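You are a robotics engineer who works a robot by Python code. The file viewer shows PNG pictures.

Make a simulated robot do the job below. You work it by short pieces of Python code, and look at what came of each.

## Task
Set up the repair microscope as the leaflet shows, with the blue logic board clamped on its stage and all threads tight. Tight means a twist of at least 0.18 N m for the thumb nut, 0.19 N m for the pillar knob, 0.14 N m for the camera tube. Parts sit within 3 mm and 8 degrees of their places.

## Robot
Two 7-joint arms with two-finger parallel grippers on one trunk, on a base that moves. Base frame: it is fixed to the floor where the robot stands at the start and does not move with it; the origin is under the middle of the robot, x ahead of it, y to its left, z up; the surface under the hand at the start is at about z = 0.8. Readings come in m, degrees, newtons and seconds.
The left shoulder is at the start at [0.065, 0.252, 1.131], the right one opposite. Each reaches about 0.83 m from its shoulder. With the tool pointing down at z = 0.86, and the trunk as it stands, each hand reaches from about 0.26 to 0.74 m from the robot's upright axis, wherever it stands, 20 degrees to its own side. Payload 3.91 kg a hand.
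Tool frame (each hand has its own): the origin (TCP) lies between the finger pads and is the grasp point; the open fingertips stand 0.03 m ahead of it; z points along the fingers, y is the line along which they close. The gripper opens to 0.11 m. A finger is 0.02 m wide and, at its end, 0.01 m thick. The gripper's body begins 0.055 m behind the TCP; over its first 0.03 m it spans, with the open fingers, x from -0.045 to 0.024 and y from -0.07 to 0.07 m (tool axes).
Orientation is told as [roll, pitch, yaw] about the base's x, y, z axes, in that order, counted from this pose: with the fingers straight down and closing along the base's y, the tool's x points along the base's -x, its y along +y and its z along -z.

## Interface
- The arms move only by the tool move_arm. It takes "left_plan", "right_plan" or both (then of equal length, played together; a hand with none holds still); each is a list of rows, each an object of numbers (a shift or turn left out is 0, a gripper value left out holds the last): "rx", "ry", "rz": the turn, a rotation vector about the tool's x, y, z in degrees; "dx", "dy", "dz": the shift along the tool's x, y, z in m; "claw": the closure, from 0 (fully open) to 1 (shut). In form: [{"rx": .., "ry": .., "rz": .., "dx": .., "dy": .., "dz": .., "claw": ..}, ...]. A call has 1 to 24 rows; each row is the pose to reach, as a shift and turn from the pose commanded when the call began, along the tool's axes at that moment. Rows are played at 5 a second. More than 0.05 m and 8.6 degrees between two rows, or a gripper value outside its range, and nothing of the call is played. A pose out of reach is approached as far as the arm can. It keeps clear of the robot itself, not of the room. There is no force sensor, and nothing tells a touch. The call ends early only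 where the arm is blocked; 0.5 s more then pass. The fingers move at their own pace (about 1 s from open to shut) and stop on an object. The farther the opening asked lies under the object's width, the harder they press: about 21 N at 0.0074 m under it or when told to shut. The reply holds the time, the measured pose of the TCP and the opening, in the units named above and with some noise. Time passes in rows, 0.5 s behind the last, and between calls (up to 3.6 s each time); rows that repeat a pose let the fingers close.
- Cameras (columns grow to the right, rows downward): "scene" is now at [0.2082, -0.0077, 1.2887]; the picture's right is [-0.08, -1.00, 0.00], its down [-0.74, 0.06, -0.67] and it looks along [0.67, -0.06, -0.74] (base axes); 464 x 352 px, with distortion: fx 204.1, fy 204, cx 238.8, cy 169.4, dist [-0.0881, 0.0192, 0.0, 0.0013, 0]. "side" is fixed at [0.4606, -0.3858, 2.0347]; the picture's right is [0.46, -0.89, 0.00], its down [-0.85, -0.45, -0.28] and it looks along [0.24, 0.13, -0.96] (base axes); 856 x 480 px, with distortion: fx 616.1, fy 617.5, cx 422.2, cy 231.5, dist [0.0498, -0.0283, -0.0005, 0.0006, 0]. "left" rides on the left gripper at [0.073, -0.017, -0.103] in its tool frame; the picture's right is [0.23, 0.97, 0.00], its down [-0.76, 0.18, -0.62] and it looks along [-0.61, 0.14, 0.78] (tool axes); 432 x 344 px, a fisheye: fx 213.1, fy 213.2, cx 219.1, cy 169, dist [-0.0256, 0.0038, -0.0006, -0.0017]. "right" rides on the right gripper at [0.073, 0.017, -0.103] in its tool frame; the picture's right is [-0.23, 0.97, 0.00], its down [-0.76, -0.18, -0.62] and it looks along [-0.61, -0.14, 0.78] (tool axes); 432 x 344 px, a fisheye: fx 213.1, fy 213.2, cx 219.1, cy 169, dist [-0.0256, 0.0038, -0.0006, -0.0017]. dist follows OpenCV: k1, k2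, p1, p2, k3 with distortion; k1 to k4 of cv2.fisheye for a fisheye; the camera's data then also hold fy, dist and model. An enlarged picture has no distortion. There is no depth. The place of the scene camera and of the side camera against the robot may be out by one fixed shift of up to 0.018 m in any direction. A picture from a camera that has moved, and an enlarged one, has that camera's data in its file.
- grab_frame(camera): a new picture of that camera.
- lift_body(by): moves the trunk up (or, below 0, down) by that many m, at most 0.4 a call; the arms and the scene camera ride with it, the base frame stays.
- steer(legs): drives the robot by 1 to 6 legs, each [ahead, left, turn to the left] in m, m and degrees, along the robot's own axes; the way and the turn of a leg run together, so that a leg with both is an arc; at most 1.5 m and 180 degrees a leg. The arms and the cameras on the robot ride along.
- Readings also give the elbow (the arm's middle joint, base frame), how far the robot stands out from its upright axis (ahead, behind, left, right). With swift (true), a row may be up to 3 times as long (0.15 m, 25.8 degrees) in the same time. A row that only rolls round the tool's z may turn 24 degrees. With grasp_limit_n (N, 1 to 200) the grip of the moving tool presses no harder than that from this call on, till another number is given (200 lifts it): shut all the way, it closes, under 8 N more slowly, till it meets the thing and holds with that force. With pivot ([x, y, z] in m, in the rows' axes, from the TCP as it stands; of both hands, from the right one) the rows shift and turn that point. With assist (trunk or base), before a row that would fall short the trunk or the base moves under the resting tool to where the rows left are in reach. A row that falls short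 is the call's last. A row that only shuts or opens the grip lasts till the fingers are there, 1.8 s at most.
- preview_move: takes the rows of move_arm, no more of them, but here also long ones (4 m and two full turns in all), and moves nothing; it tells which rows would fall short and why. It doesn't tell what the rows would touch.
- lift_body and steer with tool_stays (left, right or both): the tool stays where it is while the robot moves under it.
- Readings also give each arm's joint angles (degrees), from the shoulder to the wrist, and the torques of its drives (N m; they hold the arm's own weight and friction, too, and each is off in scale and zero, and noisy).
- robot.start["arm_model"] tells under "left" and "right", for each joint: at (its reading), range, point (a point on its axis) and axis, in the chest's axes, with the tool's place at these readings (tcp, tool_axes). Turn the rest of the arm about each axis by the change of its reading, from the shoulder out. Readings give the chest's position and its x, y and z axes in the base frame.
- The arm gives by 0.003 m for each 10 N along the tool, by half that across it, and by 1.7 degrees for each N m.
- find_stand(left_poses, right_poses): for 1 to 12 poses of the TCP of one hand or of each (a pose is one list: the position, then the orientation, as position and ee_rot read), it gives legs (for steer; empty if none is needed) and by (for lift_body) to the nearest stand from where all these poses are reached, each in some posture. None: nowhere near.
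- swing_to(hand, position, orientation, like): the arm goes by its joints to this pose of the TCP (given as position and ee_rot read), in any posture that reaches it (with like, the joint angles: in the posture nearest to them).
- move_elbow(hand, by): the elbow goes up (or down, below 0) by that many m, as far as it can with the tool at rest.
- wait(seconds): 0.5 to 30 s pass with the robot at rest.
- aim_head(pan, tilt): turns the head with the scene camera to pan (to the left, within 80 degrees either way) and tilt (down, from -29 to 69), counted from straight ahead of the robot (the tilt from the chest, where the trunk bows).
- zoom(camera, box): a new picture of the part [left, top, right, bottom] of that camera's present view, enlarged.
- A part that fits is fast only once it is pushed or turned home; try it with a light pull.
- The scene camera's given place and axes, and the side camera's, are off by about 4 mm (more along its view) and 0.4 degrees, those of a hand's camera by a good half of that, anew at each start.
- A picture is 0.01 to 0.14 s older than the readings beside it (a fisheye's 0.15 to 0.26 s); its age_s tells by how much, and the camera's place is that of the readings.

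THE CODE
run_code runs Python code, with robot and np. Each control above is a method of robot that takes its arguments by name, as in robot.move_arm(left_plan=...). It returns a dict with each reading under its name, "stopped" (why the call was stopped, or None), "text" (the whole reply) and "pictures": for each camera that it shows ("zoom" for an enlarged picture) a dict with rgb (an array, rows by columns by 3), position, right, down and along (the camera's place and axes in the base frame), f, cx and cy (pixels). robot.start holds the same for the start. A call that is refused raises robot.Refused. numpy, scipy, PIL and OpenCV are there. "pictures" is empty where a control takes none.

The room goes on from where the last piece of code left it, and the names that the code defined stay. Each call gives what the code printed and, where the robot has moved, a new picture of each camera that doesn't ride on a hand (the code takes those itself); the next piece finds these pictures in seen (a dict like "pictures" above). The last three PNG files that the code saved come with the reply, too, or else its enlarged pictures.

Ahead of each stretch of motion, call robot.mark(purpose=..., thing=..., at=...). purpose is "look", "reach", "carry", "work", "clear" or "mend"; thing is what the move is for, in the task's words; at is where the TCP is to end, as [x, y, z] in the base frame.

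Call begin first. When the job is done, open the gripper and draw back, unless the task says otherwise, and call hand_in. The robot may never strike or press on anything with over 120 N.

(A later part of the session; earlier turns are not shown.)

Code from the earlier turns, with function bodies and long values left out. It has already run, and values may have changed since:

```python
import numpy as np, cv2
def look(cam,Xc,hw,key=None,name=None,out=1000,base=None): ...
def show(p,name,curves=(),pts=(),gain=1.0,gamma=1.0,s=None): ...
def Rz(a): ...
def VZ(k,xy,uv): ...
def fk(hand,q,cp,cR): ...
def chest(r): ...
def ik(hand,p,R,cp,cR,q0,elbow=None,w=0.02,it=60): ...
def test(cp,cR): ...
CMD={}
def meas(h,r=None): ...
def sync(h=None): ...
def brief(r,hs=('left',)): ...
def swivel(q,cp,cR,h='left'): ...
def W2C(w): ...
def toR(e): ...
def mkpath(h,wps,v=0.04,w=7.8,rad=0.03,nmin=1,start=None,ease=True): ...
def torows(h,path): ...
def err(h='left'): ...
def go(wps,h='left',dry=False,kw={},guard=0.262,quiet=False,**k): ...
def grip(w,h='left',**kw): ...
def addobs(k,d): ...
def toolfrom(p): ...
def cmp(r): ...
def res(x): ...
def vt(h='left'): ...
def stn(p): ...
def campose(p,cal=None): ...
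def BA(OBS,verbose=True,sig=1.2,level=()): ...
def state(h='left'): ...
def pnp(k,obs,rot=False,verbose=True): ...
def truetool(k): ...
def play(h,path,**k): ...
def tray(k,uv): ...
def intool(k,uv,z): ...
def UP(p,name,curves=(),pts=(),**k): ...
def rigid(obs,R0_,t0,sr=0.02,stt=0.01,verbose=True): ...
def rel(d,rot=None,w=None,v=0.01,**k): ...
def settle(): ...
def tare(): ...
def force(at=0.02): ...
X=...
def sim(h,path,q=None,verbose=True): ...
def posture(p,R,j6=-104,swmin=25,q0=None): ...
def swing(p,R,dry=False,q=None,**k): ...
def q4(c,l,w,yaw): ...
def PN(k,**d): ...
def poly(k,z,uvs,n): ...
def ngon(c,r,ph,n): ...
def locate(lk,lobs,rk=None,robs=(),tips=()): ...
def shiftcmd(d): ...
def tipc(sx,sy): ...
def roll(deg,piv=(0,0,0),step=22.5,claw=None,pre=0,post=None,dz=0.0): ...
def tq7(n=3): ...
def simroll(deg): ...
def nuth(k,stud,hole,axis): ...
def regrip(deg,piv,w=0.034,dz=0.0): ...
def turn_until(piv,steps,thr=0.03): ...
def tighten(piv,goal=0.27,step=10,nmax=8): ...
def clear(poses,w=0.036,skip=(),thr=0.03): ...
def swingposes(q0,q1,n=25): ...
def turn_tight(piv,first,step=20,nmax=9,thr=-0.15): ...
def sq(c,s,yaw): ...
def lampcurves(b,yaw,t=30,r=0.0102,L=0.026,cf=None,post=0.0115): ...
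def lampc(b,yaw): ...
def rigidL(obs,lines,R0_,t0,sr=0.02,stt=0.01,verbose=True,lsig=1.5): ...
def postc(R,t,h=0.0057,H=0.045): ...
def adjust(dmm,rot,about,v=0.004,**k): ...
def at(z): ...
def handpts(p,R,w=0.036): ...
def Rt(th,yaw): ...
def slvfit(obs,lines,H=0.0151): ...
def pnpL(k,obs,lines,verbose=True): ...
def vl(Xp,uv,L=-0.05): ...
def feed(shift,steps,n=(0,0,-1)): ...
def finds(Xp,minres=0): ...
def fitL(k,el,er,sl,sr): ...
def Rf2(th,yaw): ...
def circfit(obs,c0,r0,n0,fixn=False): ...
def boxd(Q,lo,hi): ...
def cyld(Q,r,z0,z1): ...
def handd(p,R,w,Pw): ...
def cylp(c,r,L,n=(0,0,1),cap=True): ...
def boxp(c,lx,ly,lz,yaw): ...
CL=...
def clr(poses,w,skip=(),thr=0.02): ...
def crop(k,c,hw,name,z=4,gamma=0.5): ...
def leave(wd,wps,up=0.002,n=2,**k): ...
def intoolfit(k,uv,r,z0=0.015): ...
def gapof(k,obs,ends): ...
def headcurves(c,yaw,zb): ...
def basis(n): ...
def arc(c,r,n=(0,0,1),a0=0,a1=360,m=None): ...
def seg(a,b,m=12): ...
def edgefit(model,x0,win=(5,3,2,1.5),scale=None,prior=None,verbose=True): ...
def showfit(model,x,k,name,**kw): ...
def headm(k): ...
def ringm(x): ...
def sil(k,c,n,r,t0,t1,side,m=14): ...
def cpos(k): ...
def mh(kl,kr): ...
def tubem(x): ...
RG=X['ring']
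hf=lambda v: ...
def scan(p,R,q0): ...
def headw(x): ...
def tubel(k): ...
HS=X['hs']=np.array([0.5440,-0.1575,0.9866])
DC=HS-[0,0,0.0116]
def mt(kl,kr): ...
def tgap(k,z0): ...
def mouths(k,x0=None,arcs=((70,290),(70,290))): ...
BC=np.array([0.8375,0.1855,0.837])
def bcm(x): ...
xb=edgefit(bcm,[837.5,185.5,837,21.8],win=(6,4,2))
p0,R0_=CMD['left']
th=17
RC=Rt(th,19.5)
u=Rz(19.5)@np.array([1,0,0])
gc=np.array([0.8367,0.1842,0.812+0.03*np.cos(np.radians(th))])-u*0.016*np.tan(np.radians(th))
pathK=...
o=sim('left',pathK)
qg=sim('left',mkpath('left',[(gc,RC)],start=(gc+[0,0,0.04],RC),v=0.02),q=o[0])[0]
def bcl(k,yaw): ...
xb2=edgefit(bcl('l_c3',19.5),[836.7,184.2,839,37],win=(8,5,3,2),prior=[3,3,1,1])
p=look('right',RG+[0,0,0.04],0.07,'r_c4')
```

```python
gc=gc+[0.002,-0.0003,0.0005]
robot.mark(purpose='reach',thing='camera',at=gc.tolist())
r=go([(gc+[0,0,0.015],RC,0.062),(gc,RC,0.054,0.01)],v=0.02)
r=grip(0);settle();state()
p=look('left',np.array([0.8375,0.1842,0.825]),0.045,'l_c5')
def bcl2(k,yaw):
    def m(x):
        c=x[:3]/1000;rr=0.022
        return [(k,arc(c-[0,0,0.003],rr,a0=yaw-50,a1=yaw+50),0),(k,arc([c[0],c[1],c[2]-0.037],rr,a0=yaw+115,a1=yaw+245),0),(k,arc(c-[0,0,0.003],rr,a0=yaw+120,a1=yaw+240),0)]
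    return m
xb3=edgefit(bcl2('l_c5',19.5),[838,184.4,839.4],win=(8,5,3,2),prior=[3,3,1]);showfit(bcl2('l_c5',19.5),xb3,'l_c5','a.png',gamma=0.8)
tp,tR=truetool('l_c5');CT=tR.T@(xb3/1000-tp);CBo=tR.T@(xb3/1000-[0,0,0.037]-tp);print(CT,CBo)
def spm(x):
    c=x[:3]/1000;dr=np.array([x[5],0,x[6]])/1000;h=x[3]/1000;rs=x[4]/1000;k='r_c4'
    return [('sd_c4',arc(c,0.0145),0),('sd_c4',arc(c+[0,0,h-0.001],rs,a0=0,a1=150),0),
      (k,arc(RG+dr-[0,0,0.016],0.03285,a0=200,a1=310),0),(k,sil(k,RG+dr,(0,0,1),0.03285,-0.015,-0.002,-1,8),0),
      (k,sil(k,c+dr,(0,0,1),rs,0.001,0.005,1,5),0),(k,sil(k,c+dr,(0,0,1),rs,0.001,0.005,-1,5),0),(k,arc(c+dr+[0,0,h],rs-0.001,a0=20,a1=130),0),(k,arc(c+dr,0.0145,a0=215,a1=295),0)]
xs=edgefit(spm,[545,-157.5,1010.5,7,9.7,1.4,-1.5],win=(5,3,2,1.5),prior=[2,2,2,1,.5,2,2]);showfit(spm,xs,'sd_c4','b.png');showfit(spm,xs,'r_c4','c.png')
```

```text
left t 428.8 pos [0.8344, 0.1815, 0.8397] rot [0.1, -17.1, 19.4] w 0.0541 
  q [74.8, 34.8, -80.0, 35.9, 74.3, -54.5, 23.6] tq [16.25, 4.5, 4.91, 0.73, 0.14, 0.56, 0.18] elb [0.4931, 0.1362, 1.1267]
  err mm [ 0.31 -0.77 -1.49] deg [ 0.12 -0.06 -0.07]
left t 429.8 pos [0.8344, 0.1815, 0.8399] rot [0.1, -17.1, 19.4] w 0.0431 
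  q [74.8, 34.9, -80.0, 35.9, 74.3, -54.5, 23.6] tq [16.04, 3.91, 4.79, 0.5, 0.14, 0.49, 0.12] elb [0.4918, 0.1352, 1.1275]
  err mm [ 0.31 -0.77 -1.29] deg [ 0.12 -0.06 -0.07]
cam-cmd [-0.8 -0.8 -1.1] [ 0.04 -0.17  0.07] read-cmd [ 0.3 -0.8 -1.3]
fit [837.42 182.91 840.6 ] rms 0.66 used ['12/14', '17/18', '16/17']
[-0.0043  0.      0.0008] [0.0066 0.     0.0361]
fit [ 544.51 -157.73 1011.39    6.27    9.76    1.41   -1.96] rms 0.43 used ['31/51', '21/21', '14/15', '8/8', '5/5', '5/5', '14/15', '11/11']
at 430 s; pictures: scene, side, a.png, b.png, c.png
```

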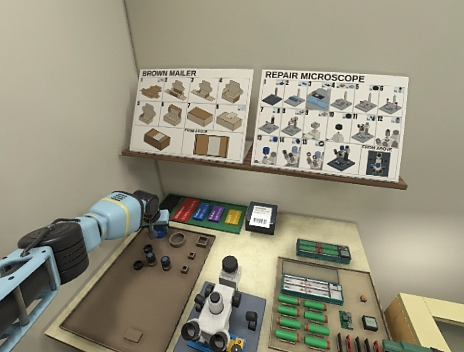

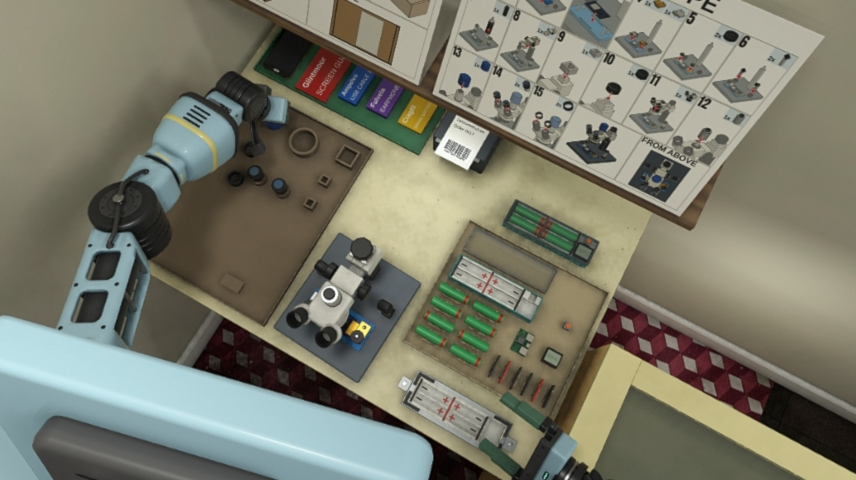

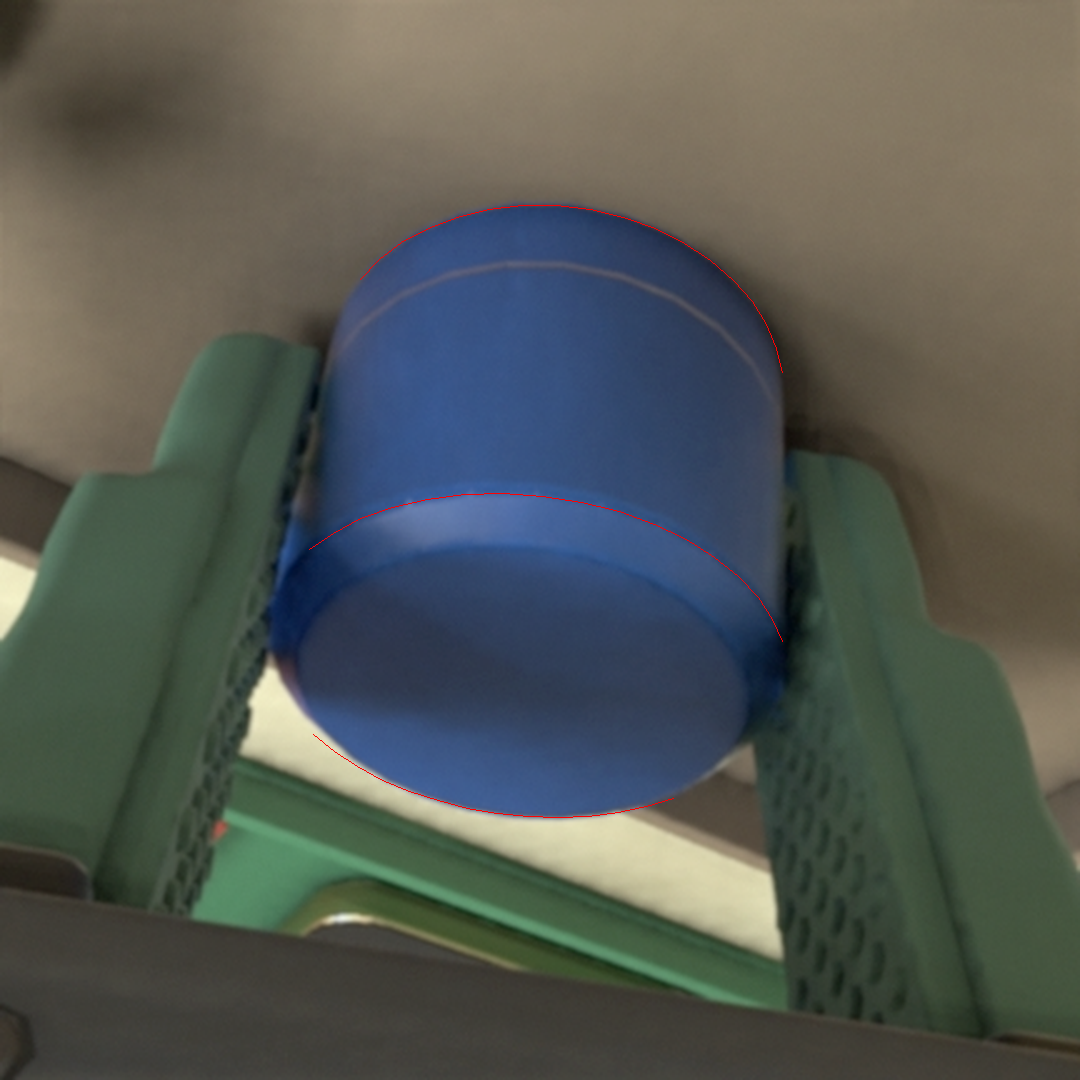

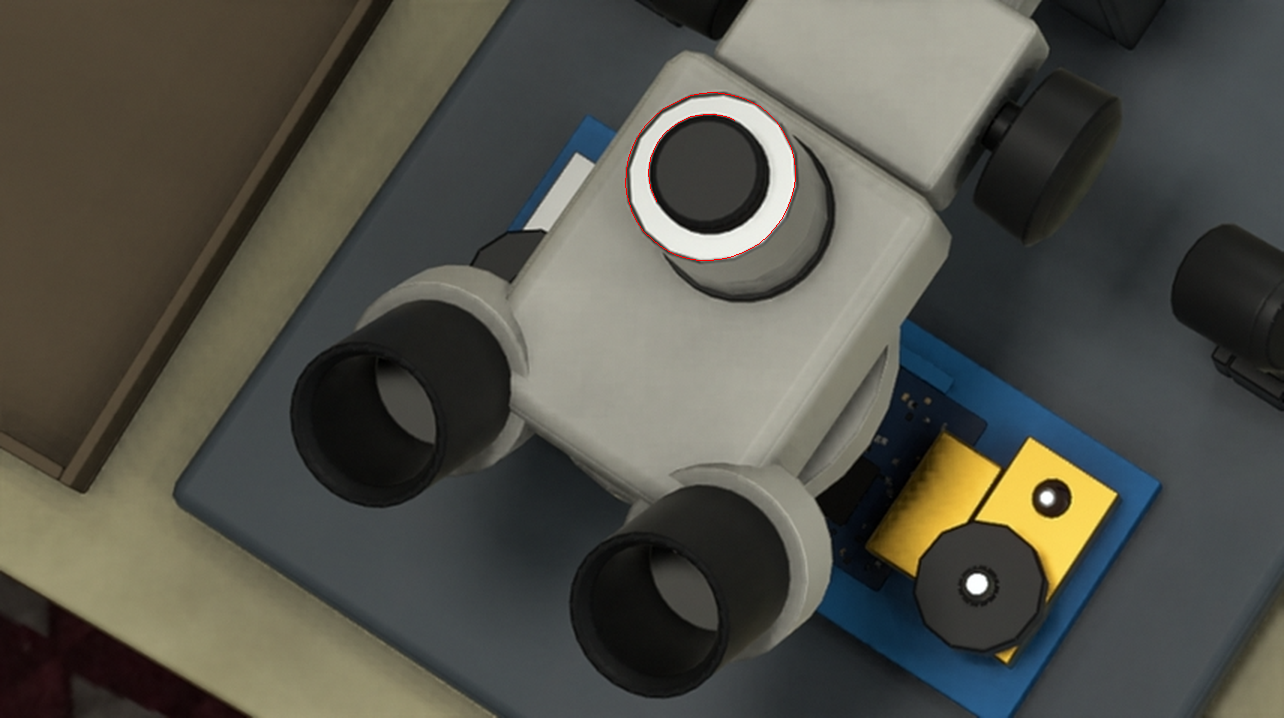

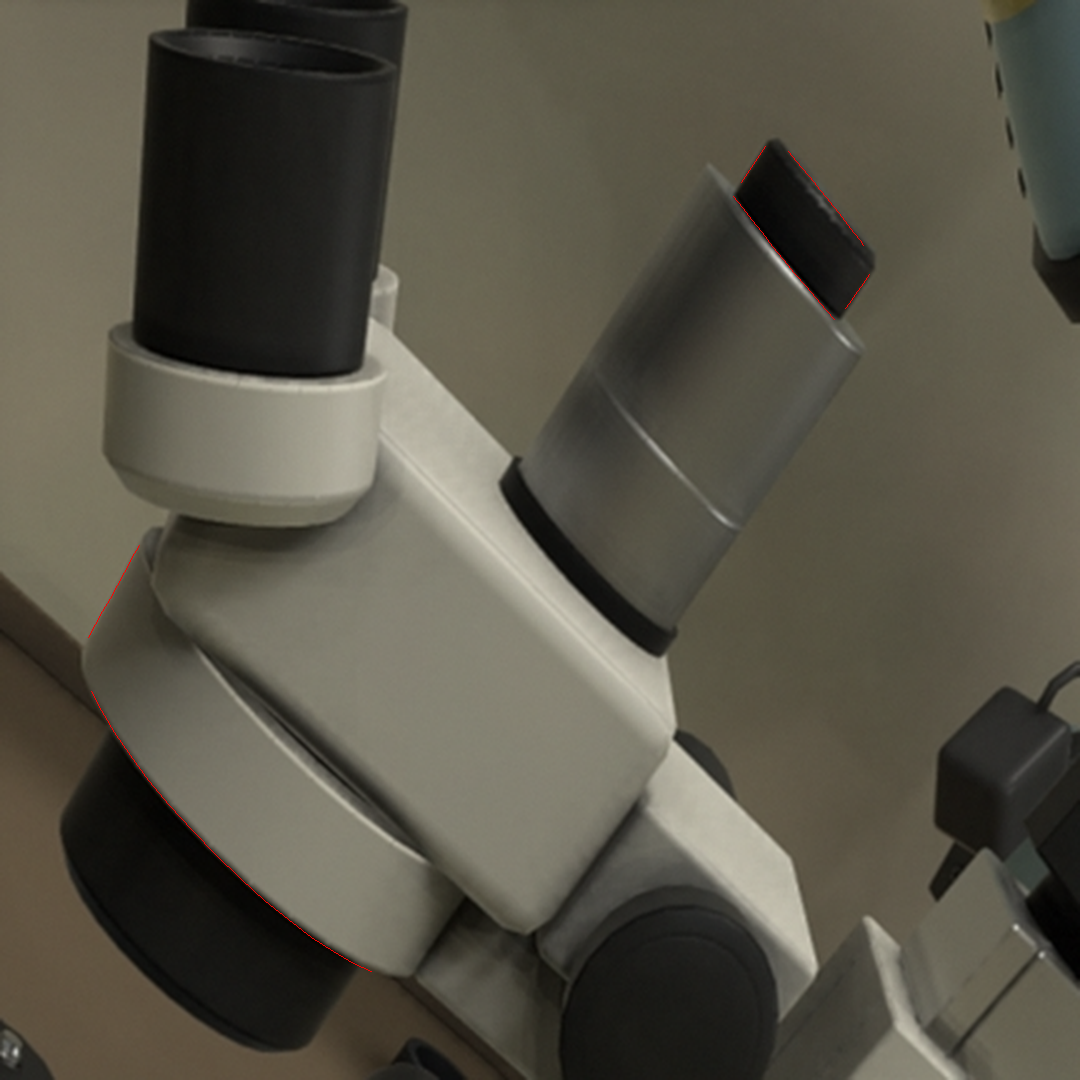

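```python
SP=X['spig']=np.array([0.5445,-0.1577,1.0175]);CBo=np.array([0.0058,0,0.0375])
Rp_=Rt(17,8);tp=SP+[0,0,0.005]-Rp_@CBo
pp_=mkpath('left',[(gc+[0,0,0.035],RC,None,0.022),(np.array([0.76,0.10,0.97]),RC),(np.array([0.61,-0.085,1.09]),Rp_),(tp+[0,0,0.025],Rp_),(tp,Rp_,None,0.013)])
o=sim('left',pp_);print([np.round(a,3).tolist() for a,b,c in pp_])
robot.mark(purpose='carry',thing='camera',at=(tp-[0,0,0.011]).tolist())
r=play('left',pp_);settle();state()
p=look('left',SP+[0,0,0.0],0.045,'l_c6');p=look('right',SP+[0,0,0.005],0.04,'r_c6')
TS=SP-[0,0,0.0063]
def mc(kl,kr):
    def m(x):
        dl=x[0:3]/1000;dr=x[3:6]/1000;b=SP+x[6:9]/1000;rb=0.0219;n=np.array([np.radians(x[9]),0,1])
        return [(kr,sil(kr,TS+dr,(0,0,1),0.00976,0.001,0.005,1,5),0),(kr,sil(kr,TS+dr,(0,0,1),0.00976,0.001,0.005,-1,5),0),(kr,arc(TS+dr,0.0145,a0=215,a1=295),0),
                (kr,arc(DC+[0.0005,0,0]+dr-[0,0,0.003],0.0158,a0=175,a1=335),0),
                (kr,sil(kr,b+dr,n,rb,0.001,0.028,1,10),0),(kr,sil(kr,b+dr,n,rb,0.001,0.028,-1,10),0),(kr,arc(b+dr,rb,n,a0=185,a1=330),0),
                (kl,arc(DC+[0.0005,0,0]+dl-[0,0,0.003],0.0158,a0=115,a1=255),0),(kl,sil(kl,TS+dl,(0,0,1),0.0145,-0.03,-0.003,1,8),0),(kl,sil(kl,TS+dl,(0,0,1),0.0145,-0.03,-0.003,-1,8),0),
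                (kl,arc(b+dl,rb,n,a0=120,a1=255),0)]
    return m
m=mc('l_c6','r_c6');x0=np.array([0,0,0,1.4,0,-1.9,0,0,5,0])
showfit(m,x0,'l_c6','a.png',gamma=0.7);showfit(m,x0,'r_c6','b.png',gamma=0.7)
```

```text
sim left rows 18 err 0.0000 elbow ymax 0.233 zmin 1.135 end [0.515 0.139 1.206] q [  91.   35.  -82.  137.   70. -102.  107.] j6 -103..-56 j7 25..107 j2min 35
[[0.834, 0.182, 0.852], [0.833, 0.181, 0.872], [0.817, 0.163, 0.898], [0.798, 0.142, 0.922], [0.778, 0.12, 0.947], [0.759, 0.098, 0.969], [0.738, 0.073, 0.988], [0.717, 0.046, 1.005], [0.695, 0.02, 1.022], [0.674, -0.006, 1.039], [0.653, -0.032, 1.056], [0.632, -0.058, 1.073], [0.609, -0.085, 1.086], [0.584, -0.112, 1.088], [0.557, -0.139, 1.086], [0.54, -0.158, 1.078], [0.539, -0.158, 1.066], [0.539, -0.158, 1.06]]
left t 434.4 pos [0.5421, -0.1559, 1.0589] rot [0.0, -16.9, 8.1] w 0.0431 
  q [92.9, 36.0, -84.4, 137.2, 70.5, -100.4, 106.6] tq [10.86, -0.35, 7.19, 0.01, 0.08, 0.09, 0.11] elb [0.5143, 0.1394, 1.2134]
  err mm [ 2.96  2.55 -1.16] deg [-0.01  0.1   0.1 ]
cam-cmd [ 1.9  2.  -2.3] [-0.03  0.09  0.02] read-cmd [ 3.1  2.5 -1.4]
at 435 s; pictures: scene, side, a.png, b.png
```

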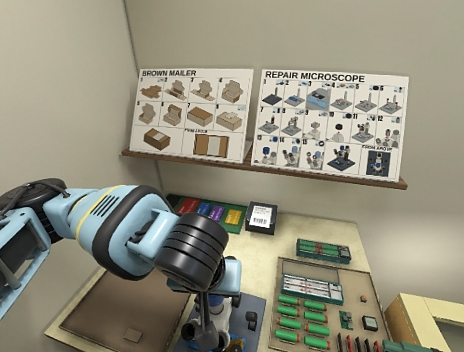

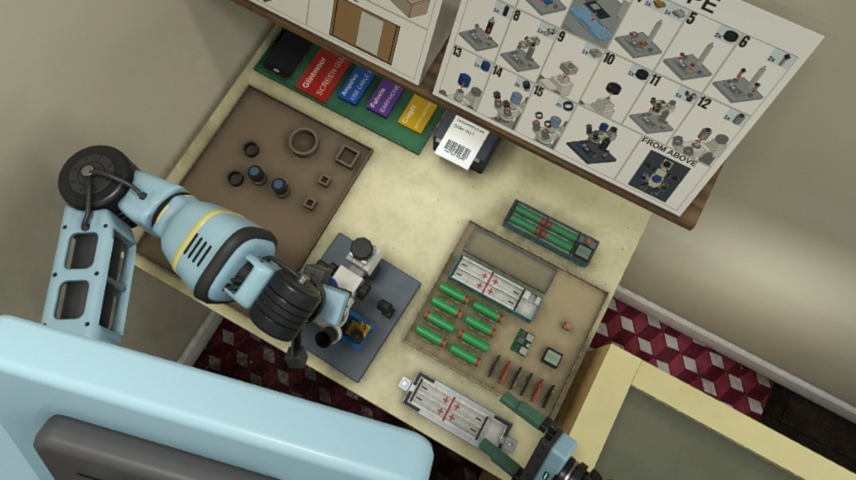

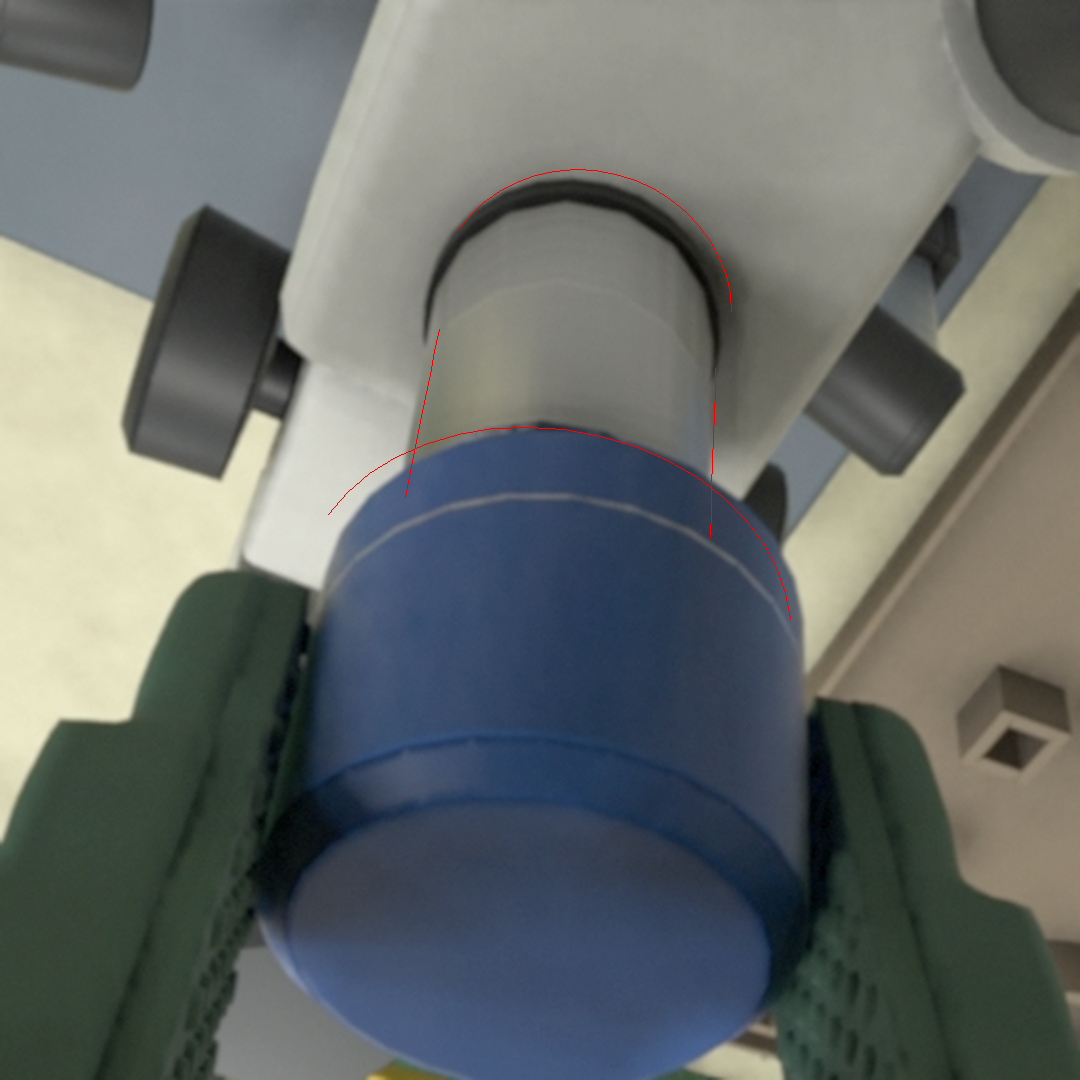

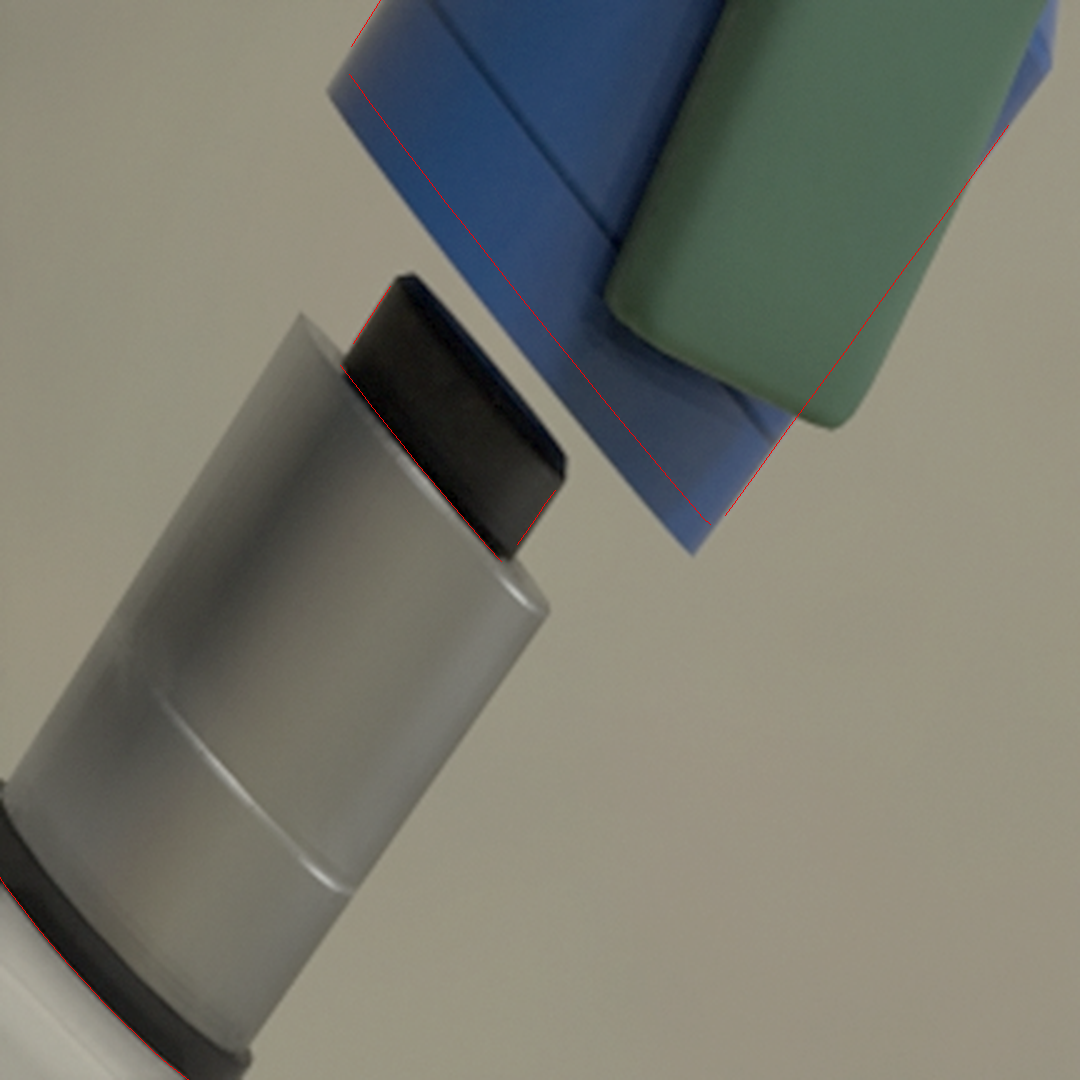

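```python
def mc(kl,kr):
    def m(x):
        dl=x[0:3]/1000;dr=x[3:6]/1000;b=SP+x[6:9]/1000;rb=0.0219;n=np.array([np.radians(x[9]),0,1])
        return [(kr,sil(kr,TS+dr,(0,0,1),0.00976,0.001,0.005,1,5),0),(kr,sil(kr,TS+dr,(0,0,1),0.00976,0.001,0.005,-1,5),0),(kr,arc(TS+dr,0.0145,a0=215,a1=295),0),
                (kr,sil(kr,TS+dr,(0,0,1),0.0146,-0.03,-0.003,1,8),0),(kr,sil(kr,TS+dr,(0,0,1),0.0146,-0.03,-0.003,-1,8),0),
                (kr,sil(kr,b+dr,n,rb,0.001,0.009,1,6),0),(kr,sil(kr,b+dr,n,rb,0.001,0.006,-1,6),0),(kr,arc(b+dr,rb,n,a0=185,a1=330),0),
                (kl,arc(DC+[0.0005,0,0]+dl-[0,0,0.003],0.0158,a0=115,a1=255),0),(kl,sil(kl,TS+dl,(0,0,1),0.0145,-0.03,-0.012,1,8),0),(kl,sil(kl,TS+dl,(0,0,1),0.0145,-0.03,-0.012,-1,8),0),
                (kl,arc(b+dl,rb,n,a0=120,a1=255),0)]
    return m
m=mc('l_c6','r_c6');x0=np.array([1.3,-0.5,0,1.5,0,-1.9,0.5,3,2.2,0])
x=edgefit(m,x0,win=(5,3,2,1.5),prior=[2,2,.5,2,.3,2,5,5,5,.5])
showfit(m,x,'l_c6','a.png',gamma=0.7);showfit(m,x,'r_c6','b.png',gamma=0.7)
```

```text
fit [ 1.9  -0.61 -1.34  1.82 -0.01 -1.95  0.13  2.7   2.98  0.38] rms 0.48 used ['5/5', '0/5', '9/11', '5/8', '7/8', '6/6', '6/6', '20/20', '17/20', '7/8', '0/8', '19/19']
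at 435 s; pictures: a.png, b.png
```

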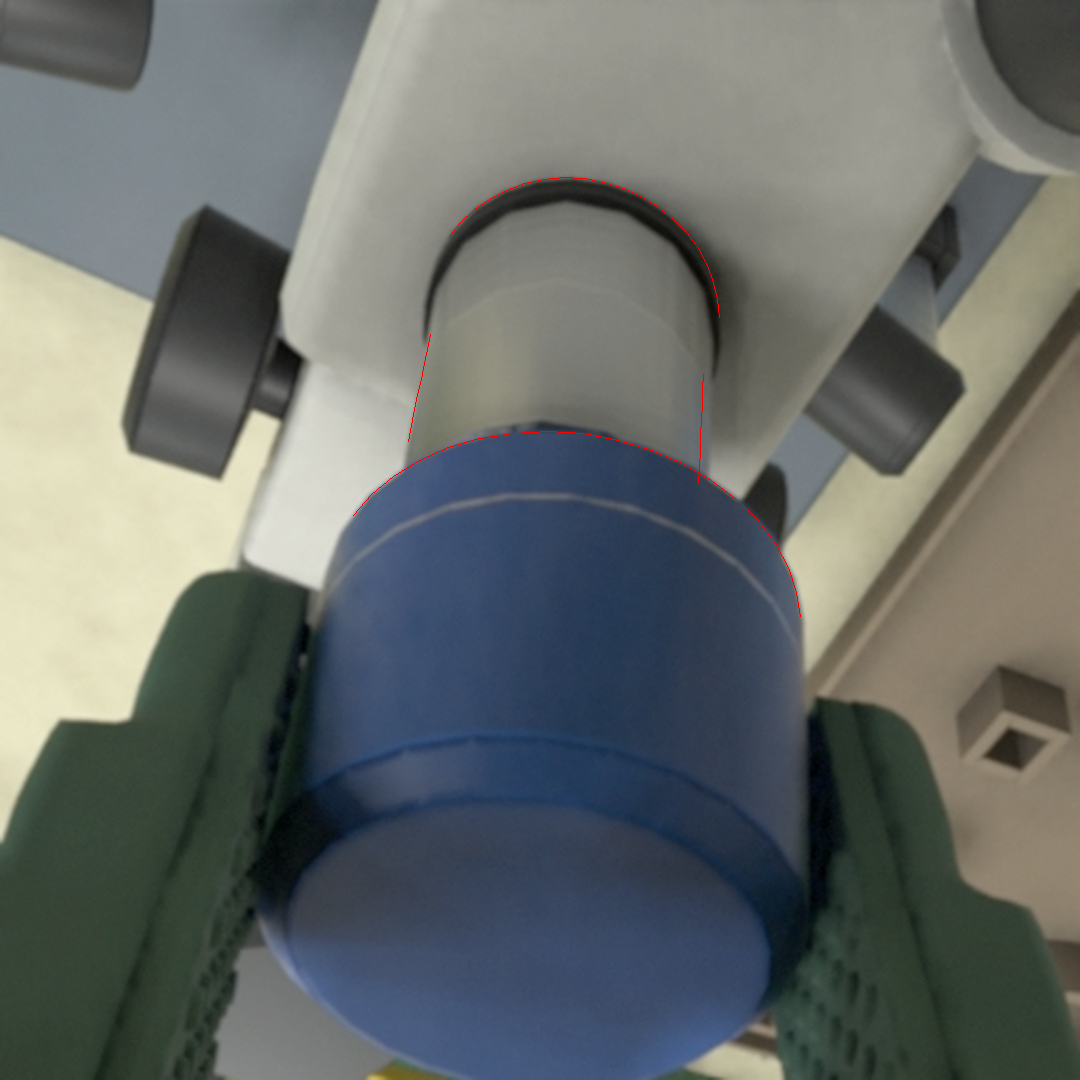

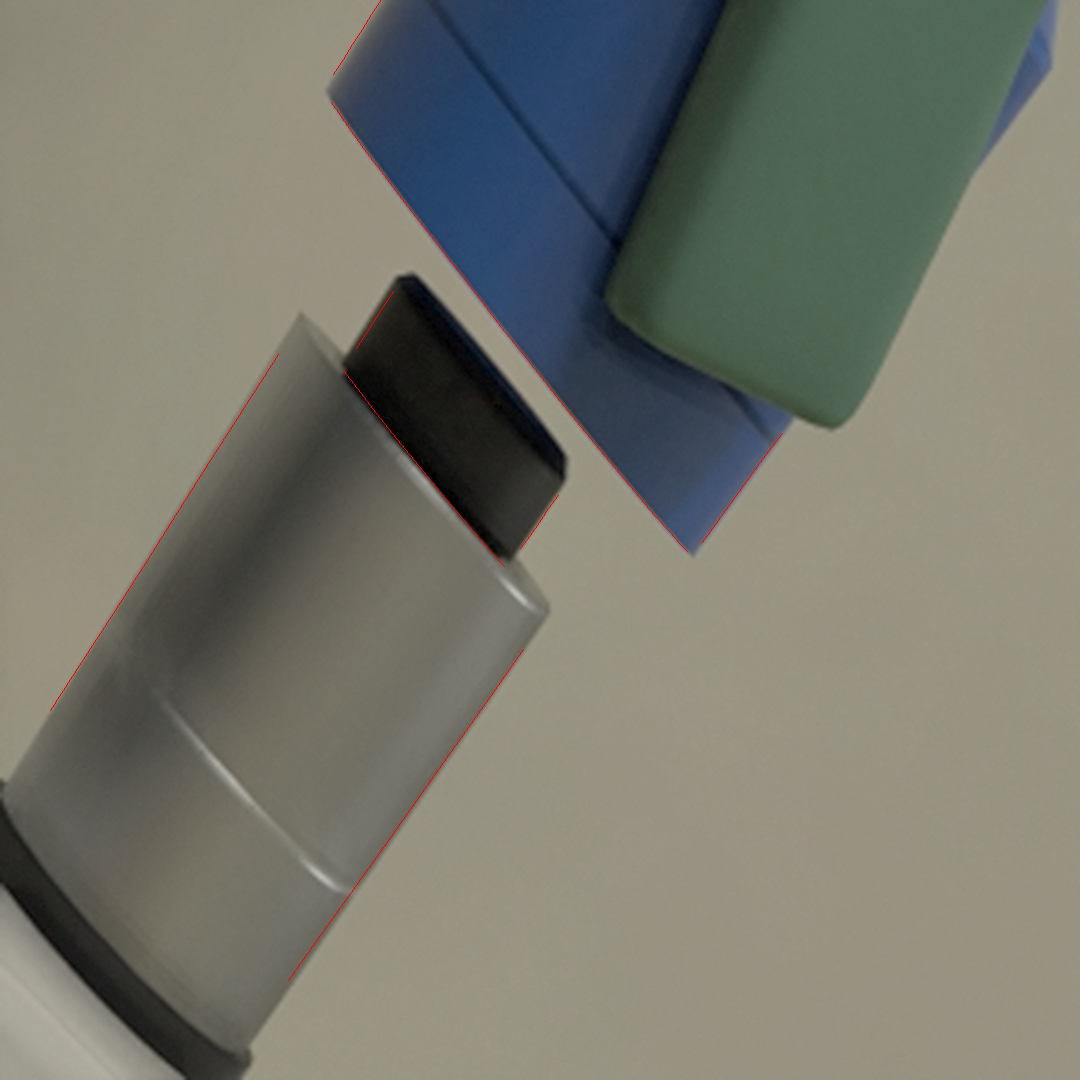

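```python
feed([-0.3,-2.5,0],[0.6]);settle();tare()
p=look('left',SP+[0,0,0.0],0.045,'l_c7');p=look('right',SP+[0,0,0.005],0.04,'r_c7')
m=mc('l_c7','r_c7');x0=np.array([1.5,-0.5,-1,1.5,0,-1.9,0.,0,2.6,0])
x=edgefit(m,x0,win=(7,5,3,2,1.5),prior=[2,2,.5,2,.3,2,5,5,5,.5])
showfit(m,x,'l_c7','a.png',gamma=0.7);showfit(m,x,'r_c7','b.png',gamma=0.7)
```

```text
left t 435.5 pos [0.5408, -0.1582, 1.0581] rot [0.0, -16.9, 8.0] w 0.0431 
  q [92.9, 35.3, -84.5, 137.1, 70.4, -100.6, 107.0] tq [10.02, 0.14, 7.35, 0.44, -0.06, 0.2, 0.17] elb [0.5181, 0.1398, 1.2122]
  err mm [ 1.96  2.75 -1.36] deg [-0.01  0.1  -0.  ]
  hand pushes with F [ 1.3 -0.6 -2.5] M [ 0.11 -0.21  0.07] dtq [-0.77 -0.23 -0.35 -0.38 -0.34 -0.06  0.05]
fit [ 1.47  0.37 -2.48  1.78  0.   -1.95 -1.18 -0.58  2.4   0.39] rms 0.49 used ['5/5', '0/5', '9/11', '5/8', '7/8', '6/6', '6/6', '20/20', '16/20', '7/8', '0/8', '18/19']
at 436 s; pictures: scene, side, a.png, b.png
```

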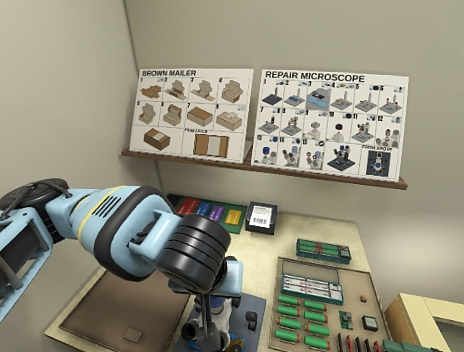

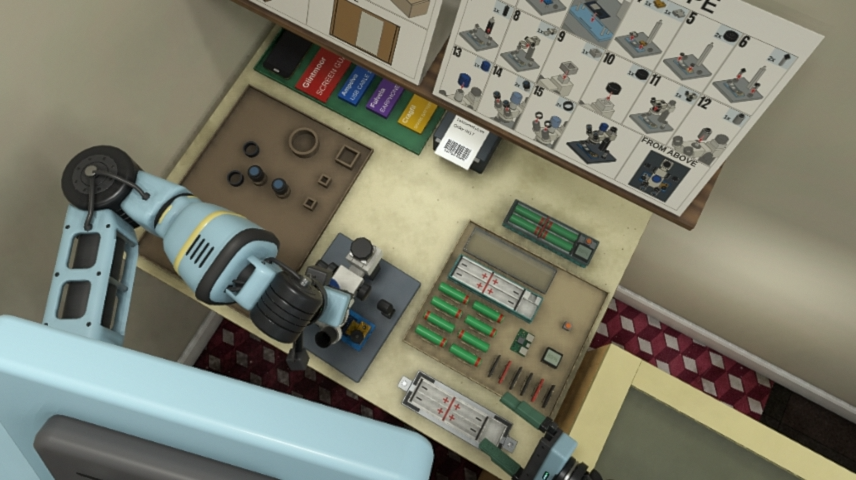

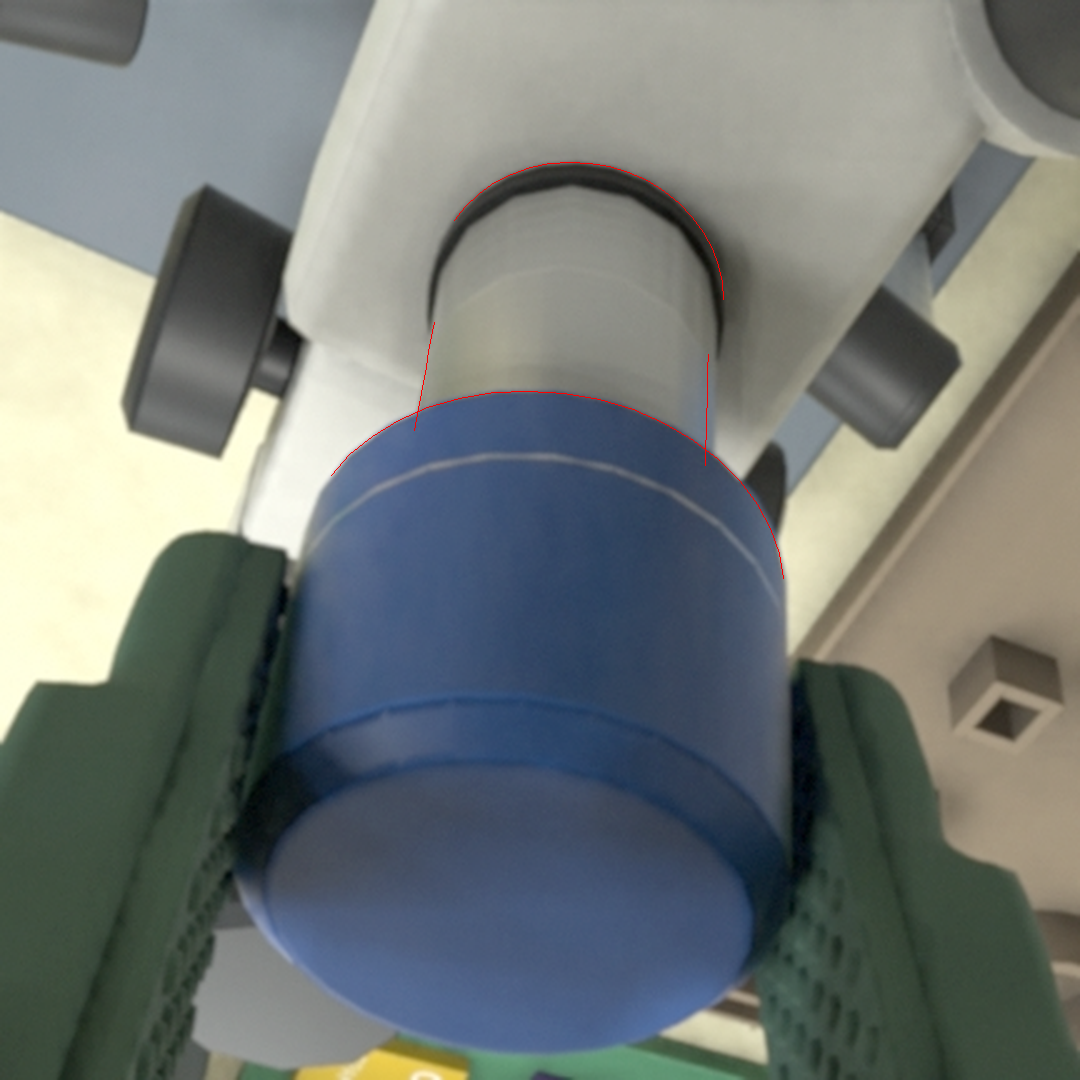

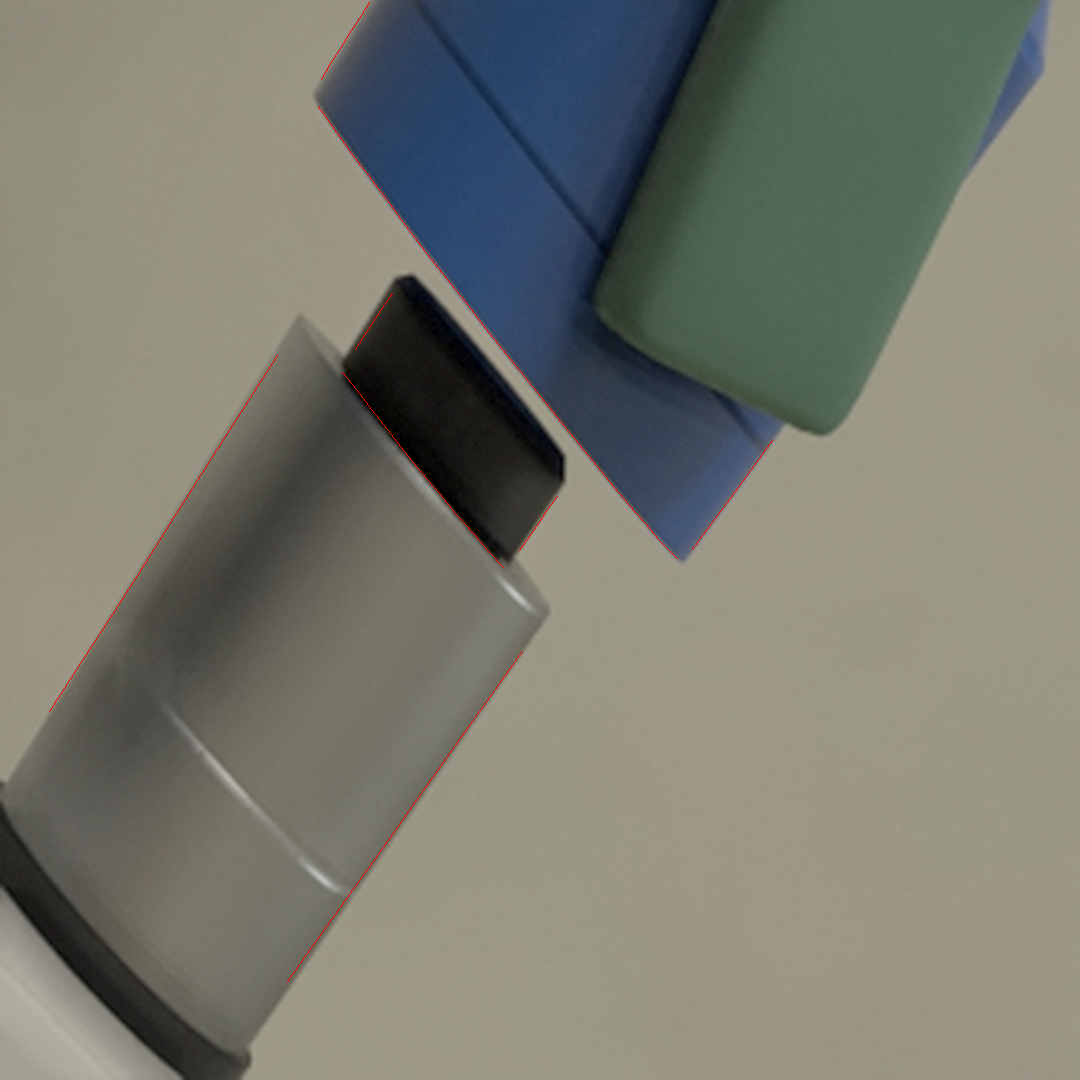

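```python
F=feed([0.8,0.5,0],[0.5,2,4,6])
if F[2]>-5:
    F=feed([0,0,0],[2,4,5.5])
settle();force()
p=look('right',SP+[0,0,0.0],0.04,'r_c8');show(p,'b.png',gamma=0.7)
```

```text
left t 436.9 pos [0.5413, -0.1604, 1.0555] rot [0.1, -17.2, 8.2] w 0.0431 
  q [92.5, 35.1, -85.0, 137.0, 69.7, -100.6, 107.2] tq [8.46, -0.97, 5.89, -0.04, 0.07, 0.66, 0.11] elb [0.5159, 0.1369, 1.2118]
  err mm [1.66 0.05 2.04] deg [ 0.12 -0.18  0.23]
  hand pushes with F [ 0.7 -3.6 -6.6] M [ 0.27 -0.07  0.07] dtq [-1.84 -1.54 -1.54 -0.36  0.09  0.53 -0.01]
  hand pushes with F [ 0.1 -2.7 -0.4] M [0.02 0.01 0.02] dtq [-0.24 -0.96  0.31  0.04 -0.08  0.54  0.01]
at 437 s; pictures: scene, side, b.png
```

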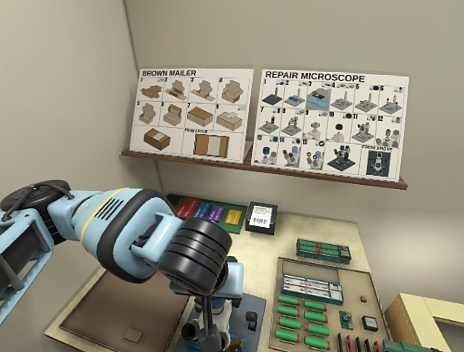

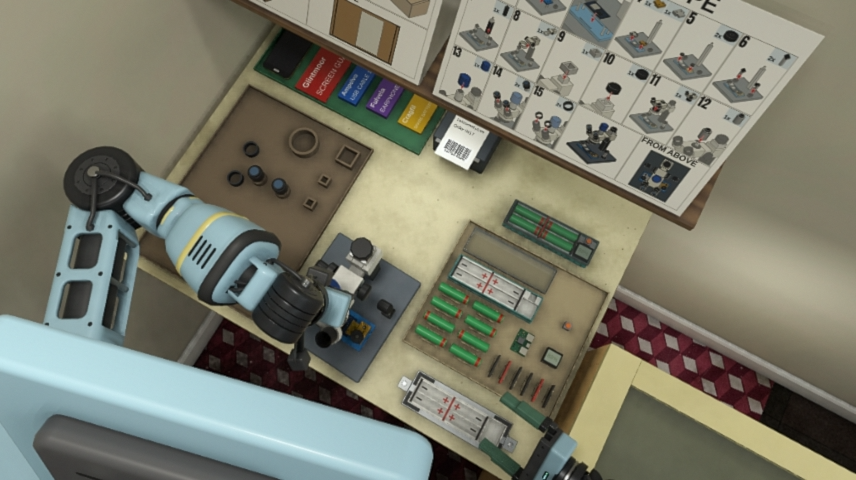

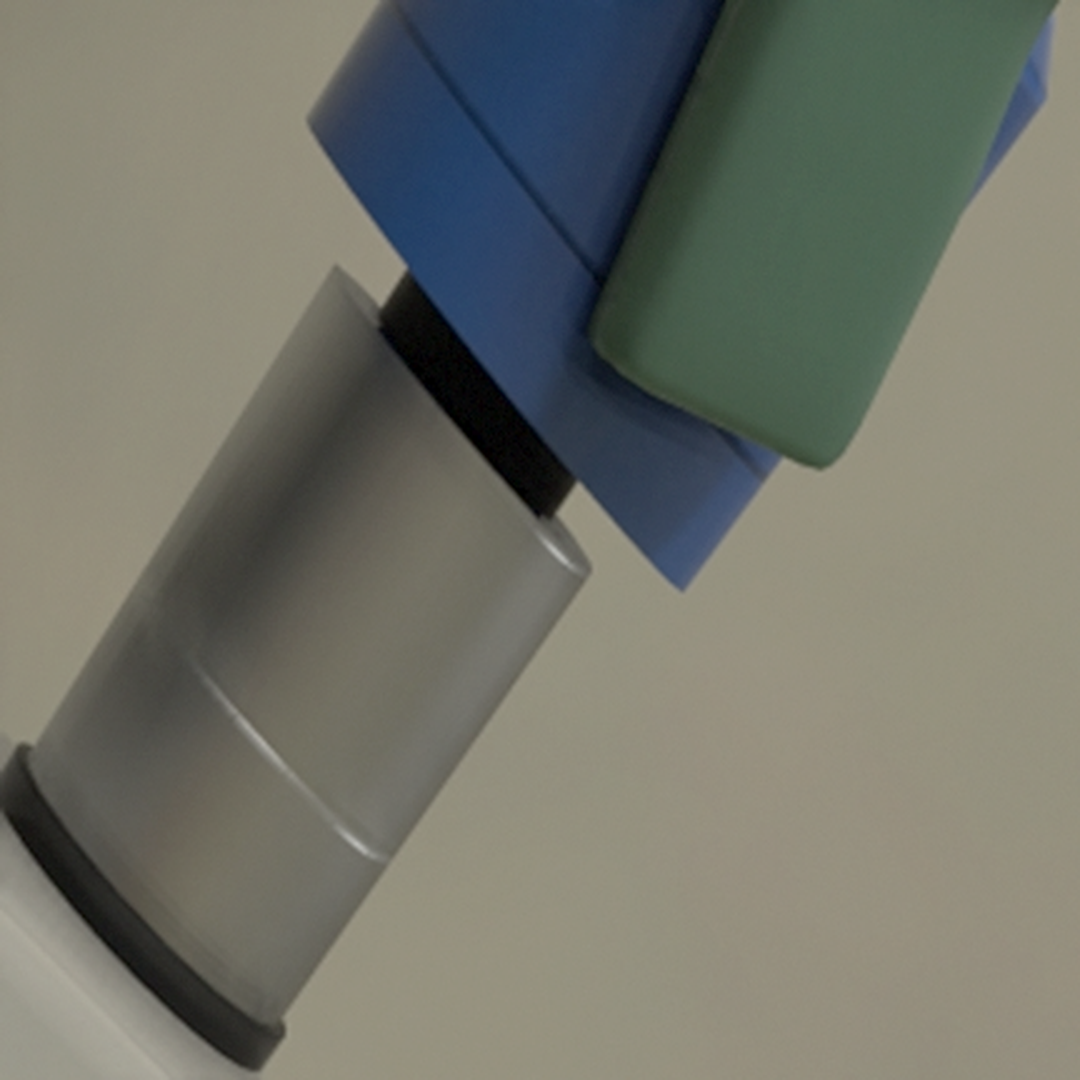

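```python
F=feed([0,0.3,0],[2,4,6,7.5])
settle();force()
p=look('right',SP+[0,0,0.0],0.04,'r_c9');show(p,'b.png',gamma=0.7)
```

```text
left t 438.4 pos [0.5395, -0.1585, 1.0487] rot [0.1, -17.5, 8.0] w 0.0432 
  q [91.7, 35.3, -85.6, 137.2, 68.0, -100.3, 107.3] tq [6.26, -1.16, 4.1, 0.55, 0.74, 0.88, 0.17] elb [0.5124, 0.1392, 1.2068]
  err mm [-0.14  1.65  2.74] deg [ 0.16 -0.48  0.03]
  hand pushes with F [ -1.9  -3.8 -11.9] M [ 0.22 -0.2   0.11] dtq [-4.04 -1.73 -3.33  0.23  0.76  0.75  0.05]
  hand pushes with F [ -2.6  -4.1 -10.2] M [ 0.25 -0.03  0.05] dtq [-3.29 -2.   -3.16  0.44  0.99  0.84 -0.02]
at 439 s; pictures: scene, side, b.png
```

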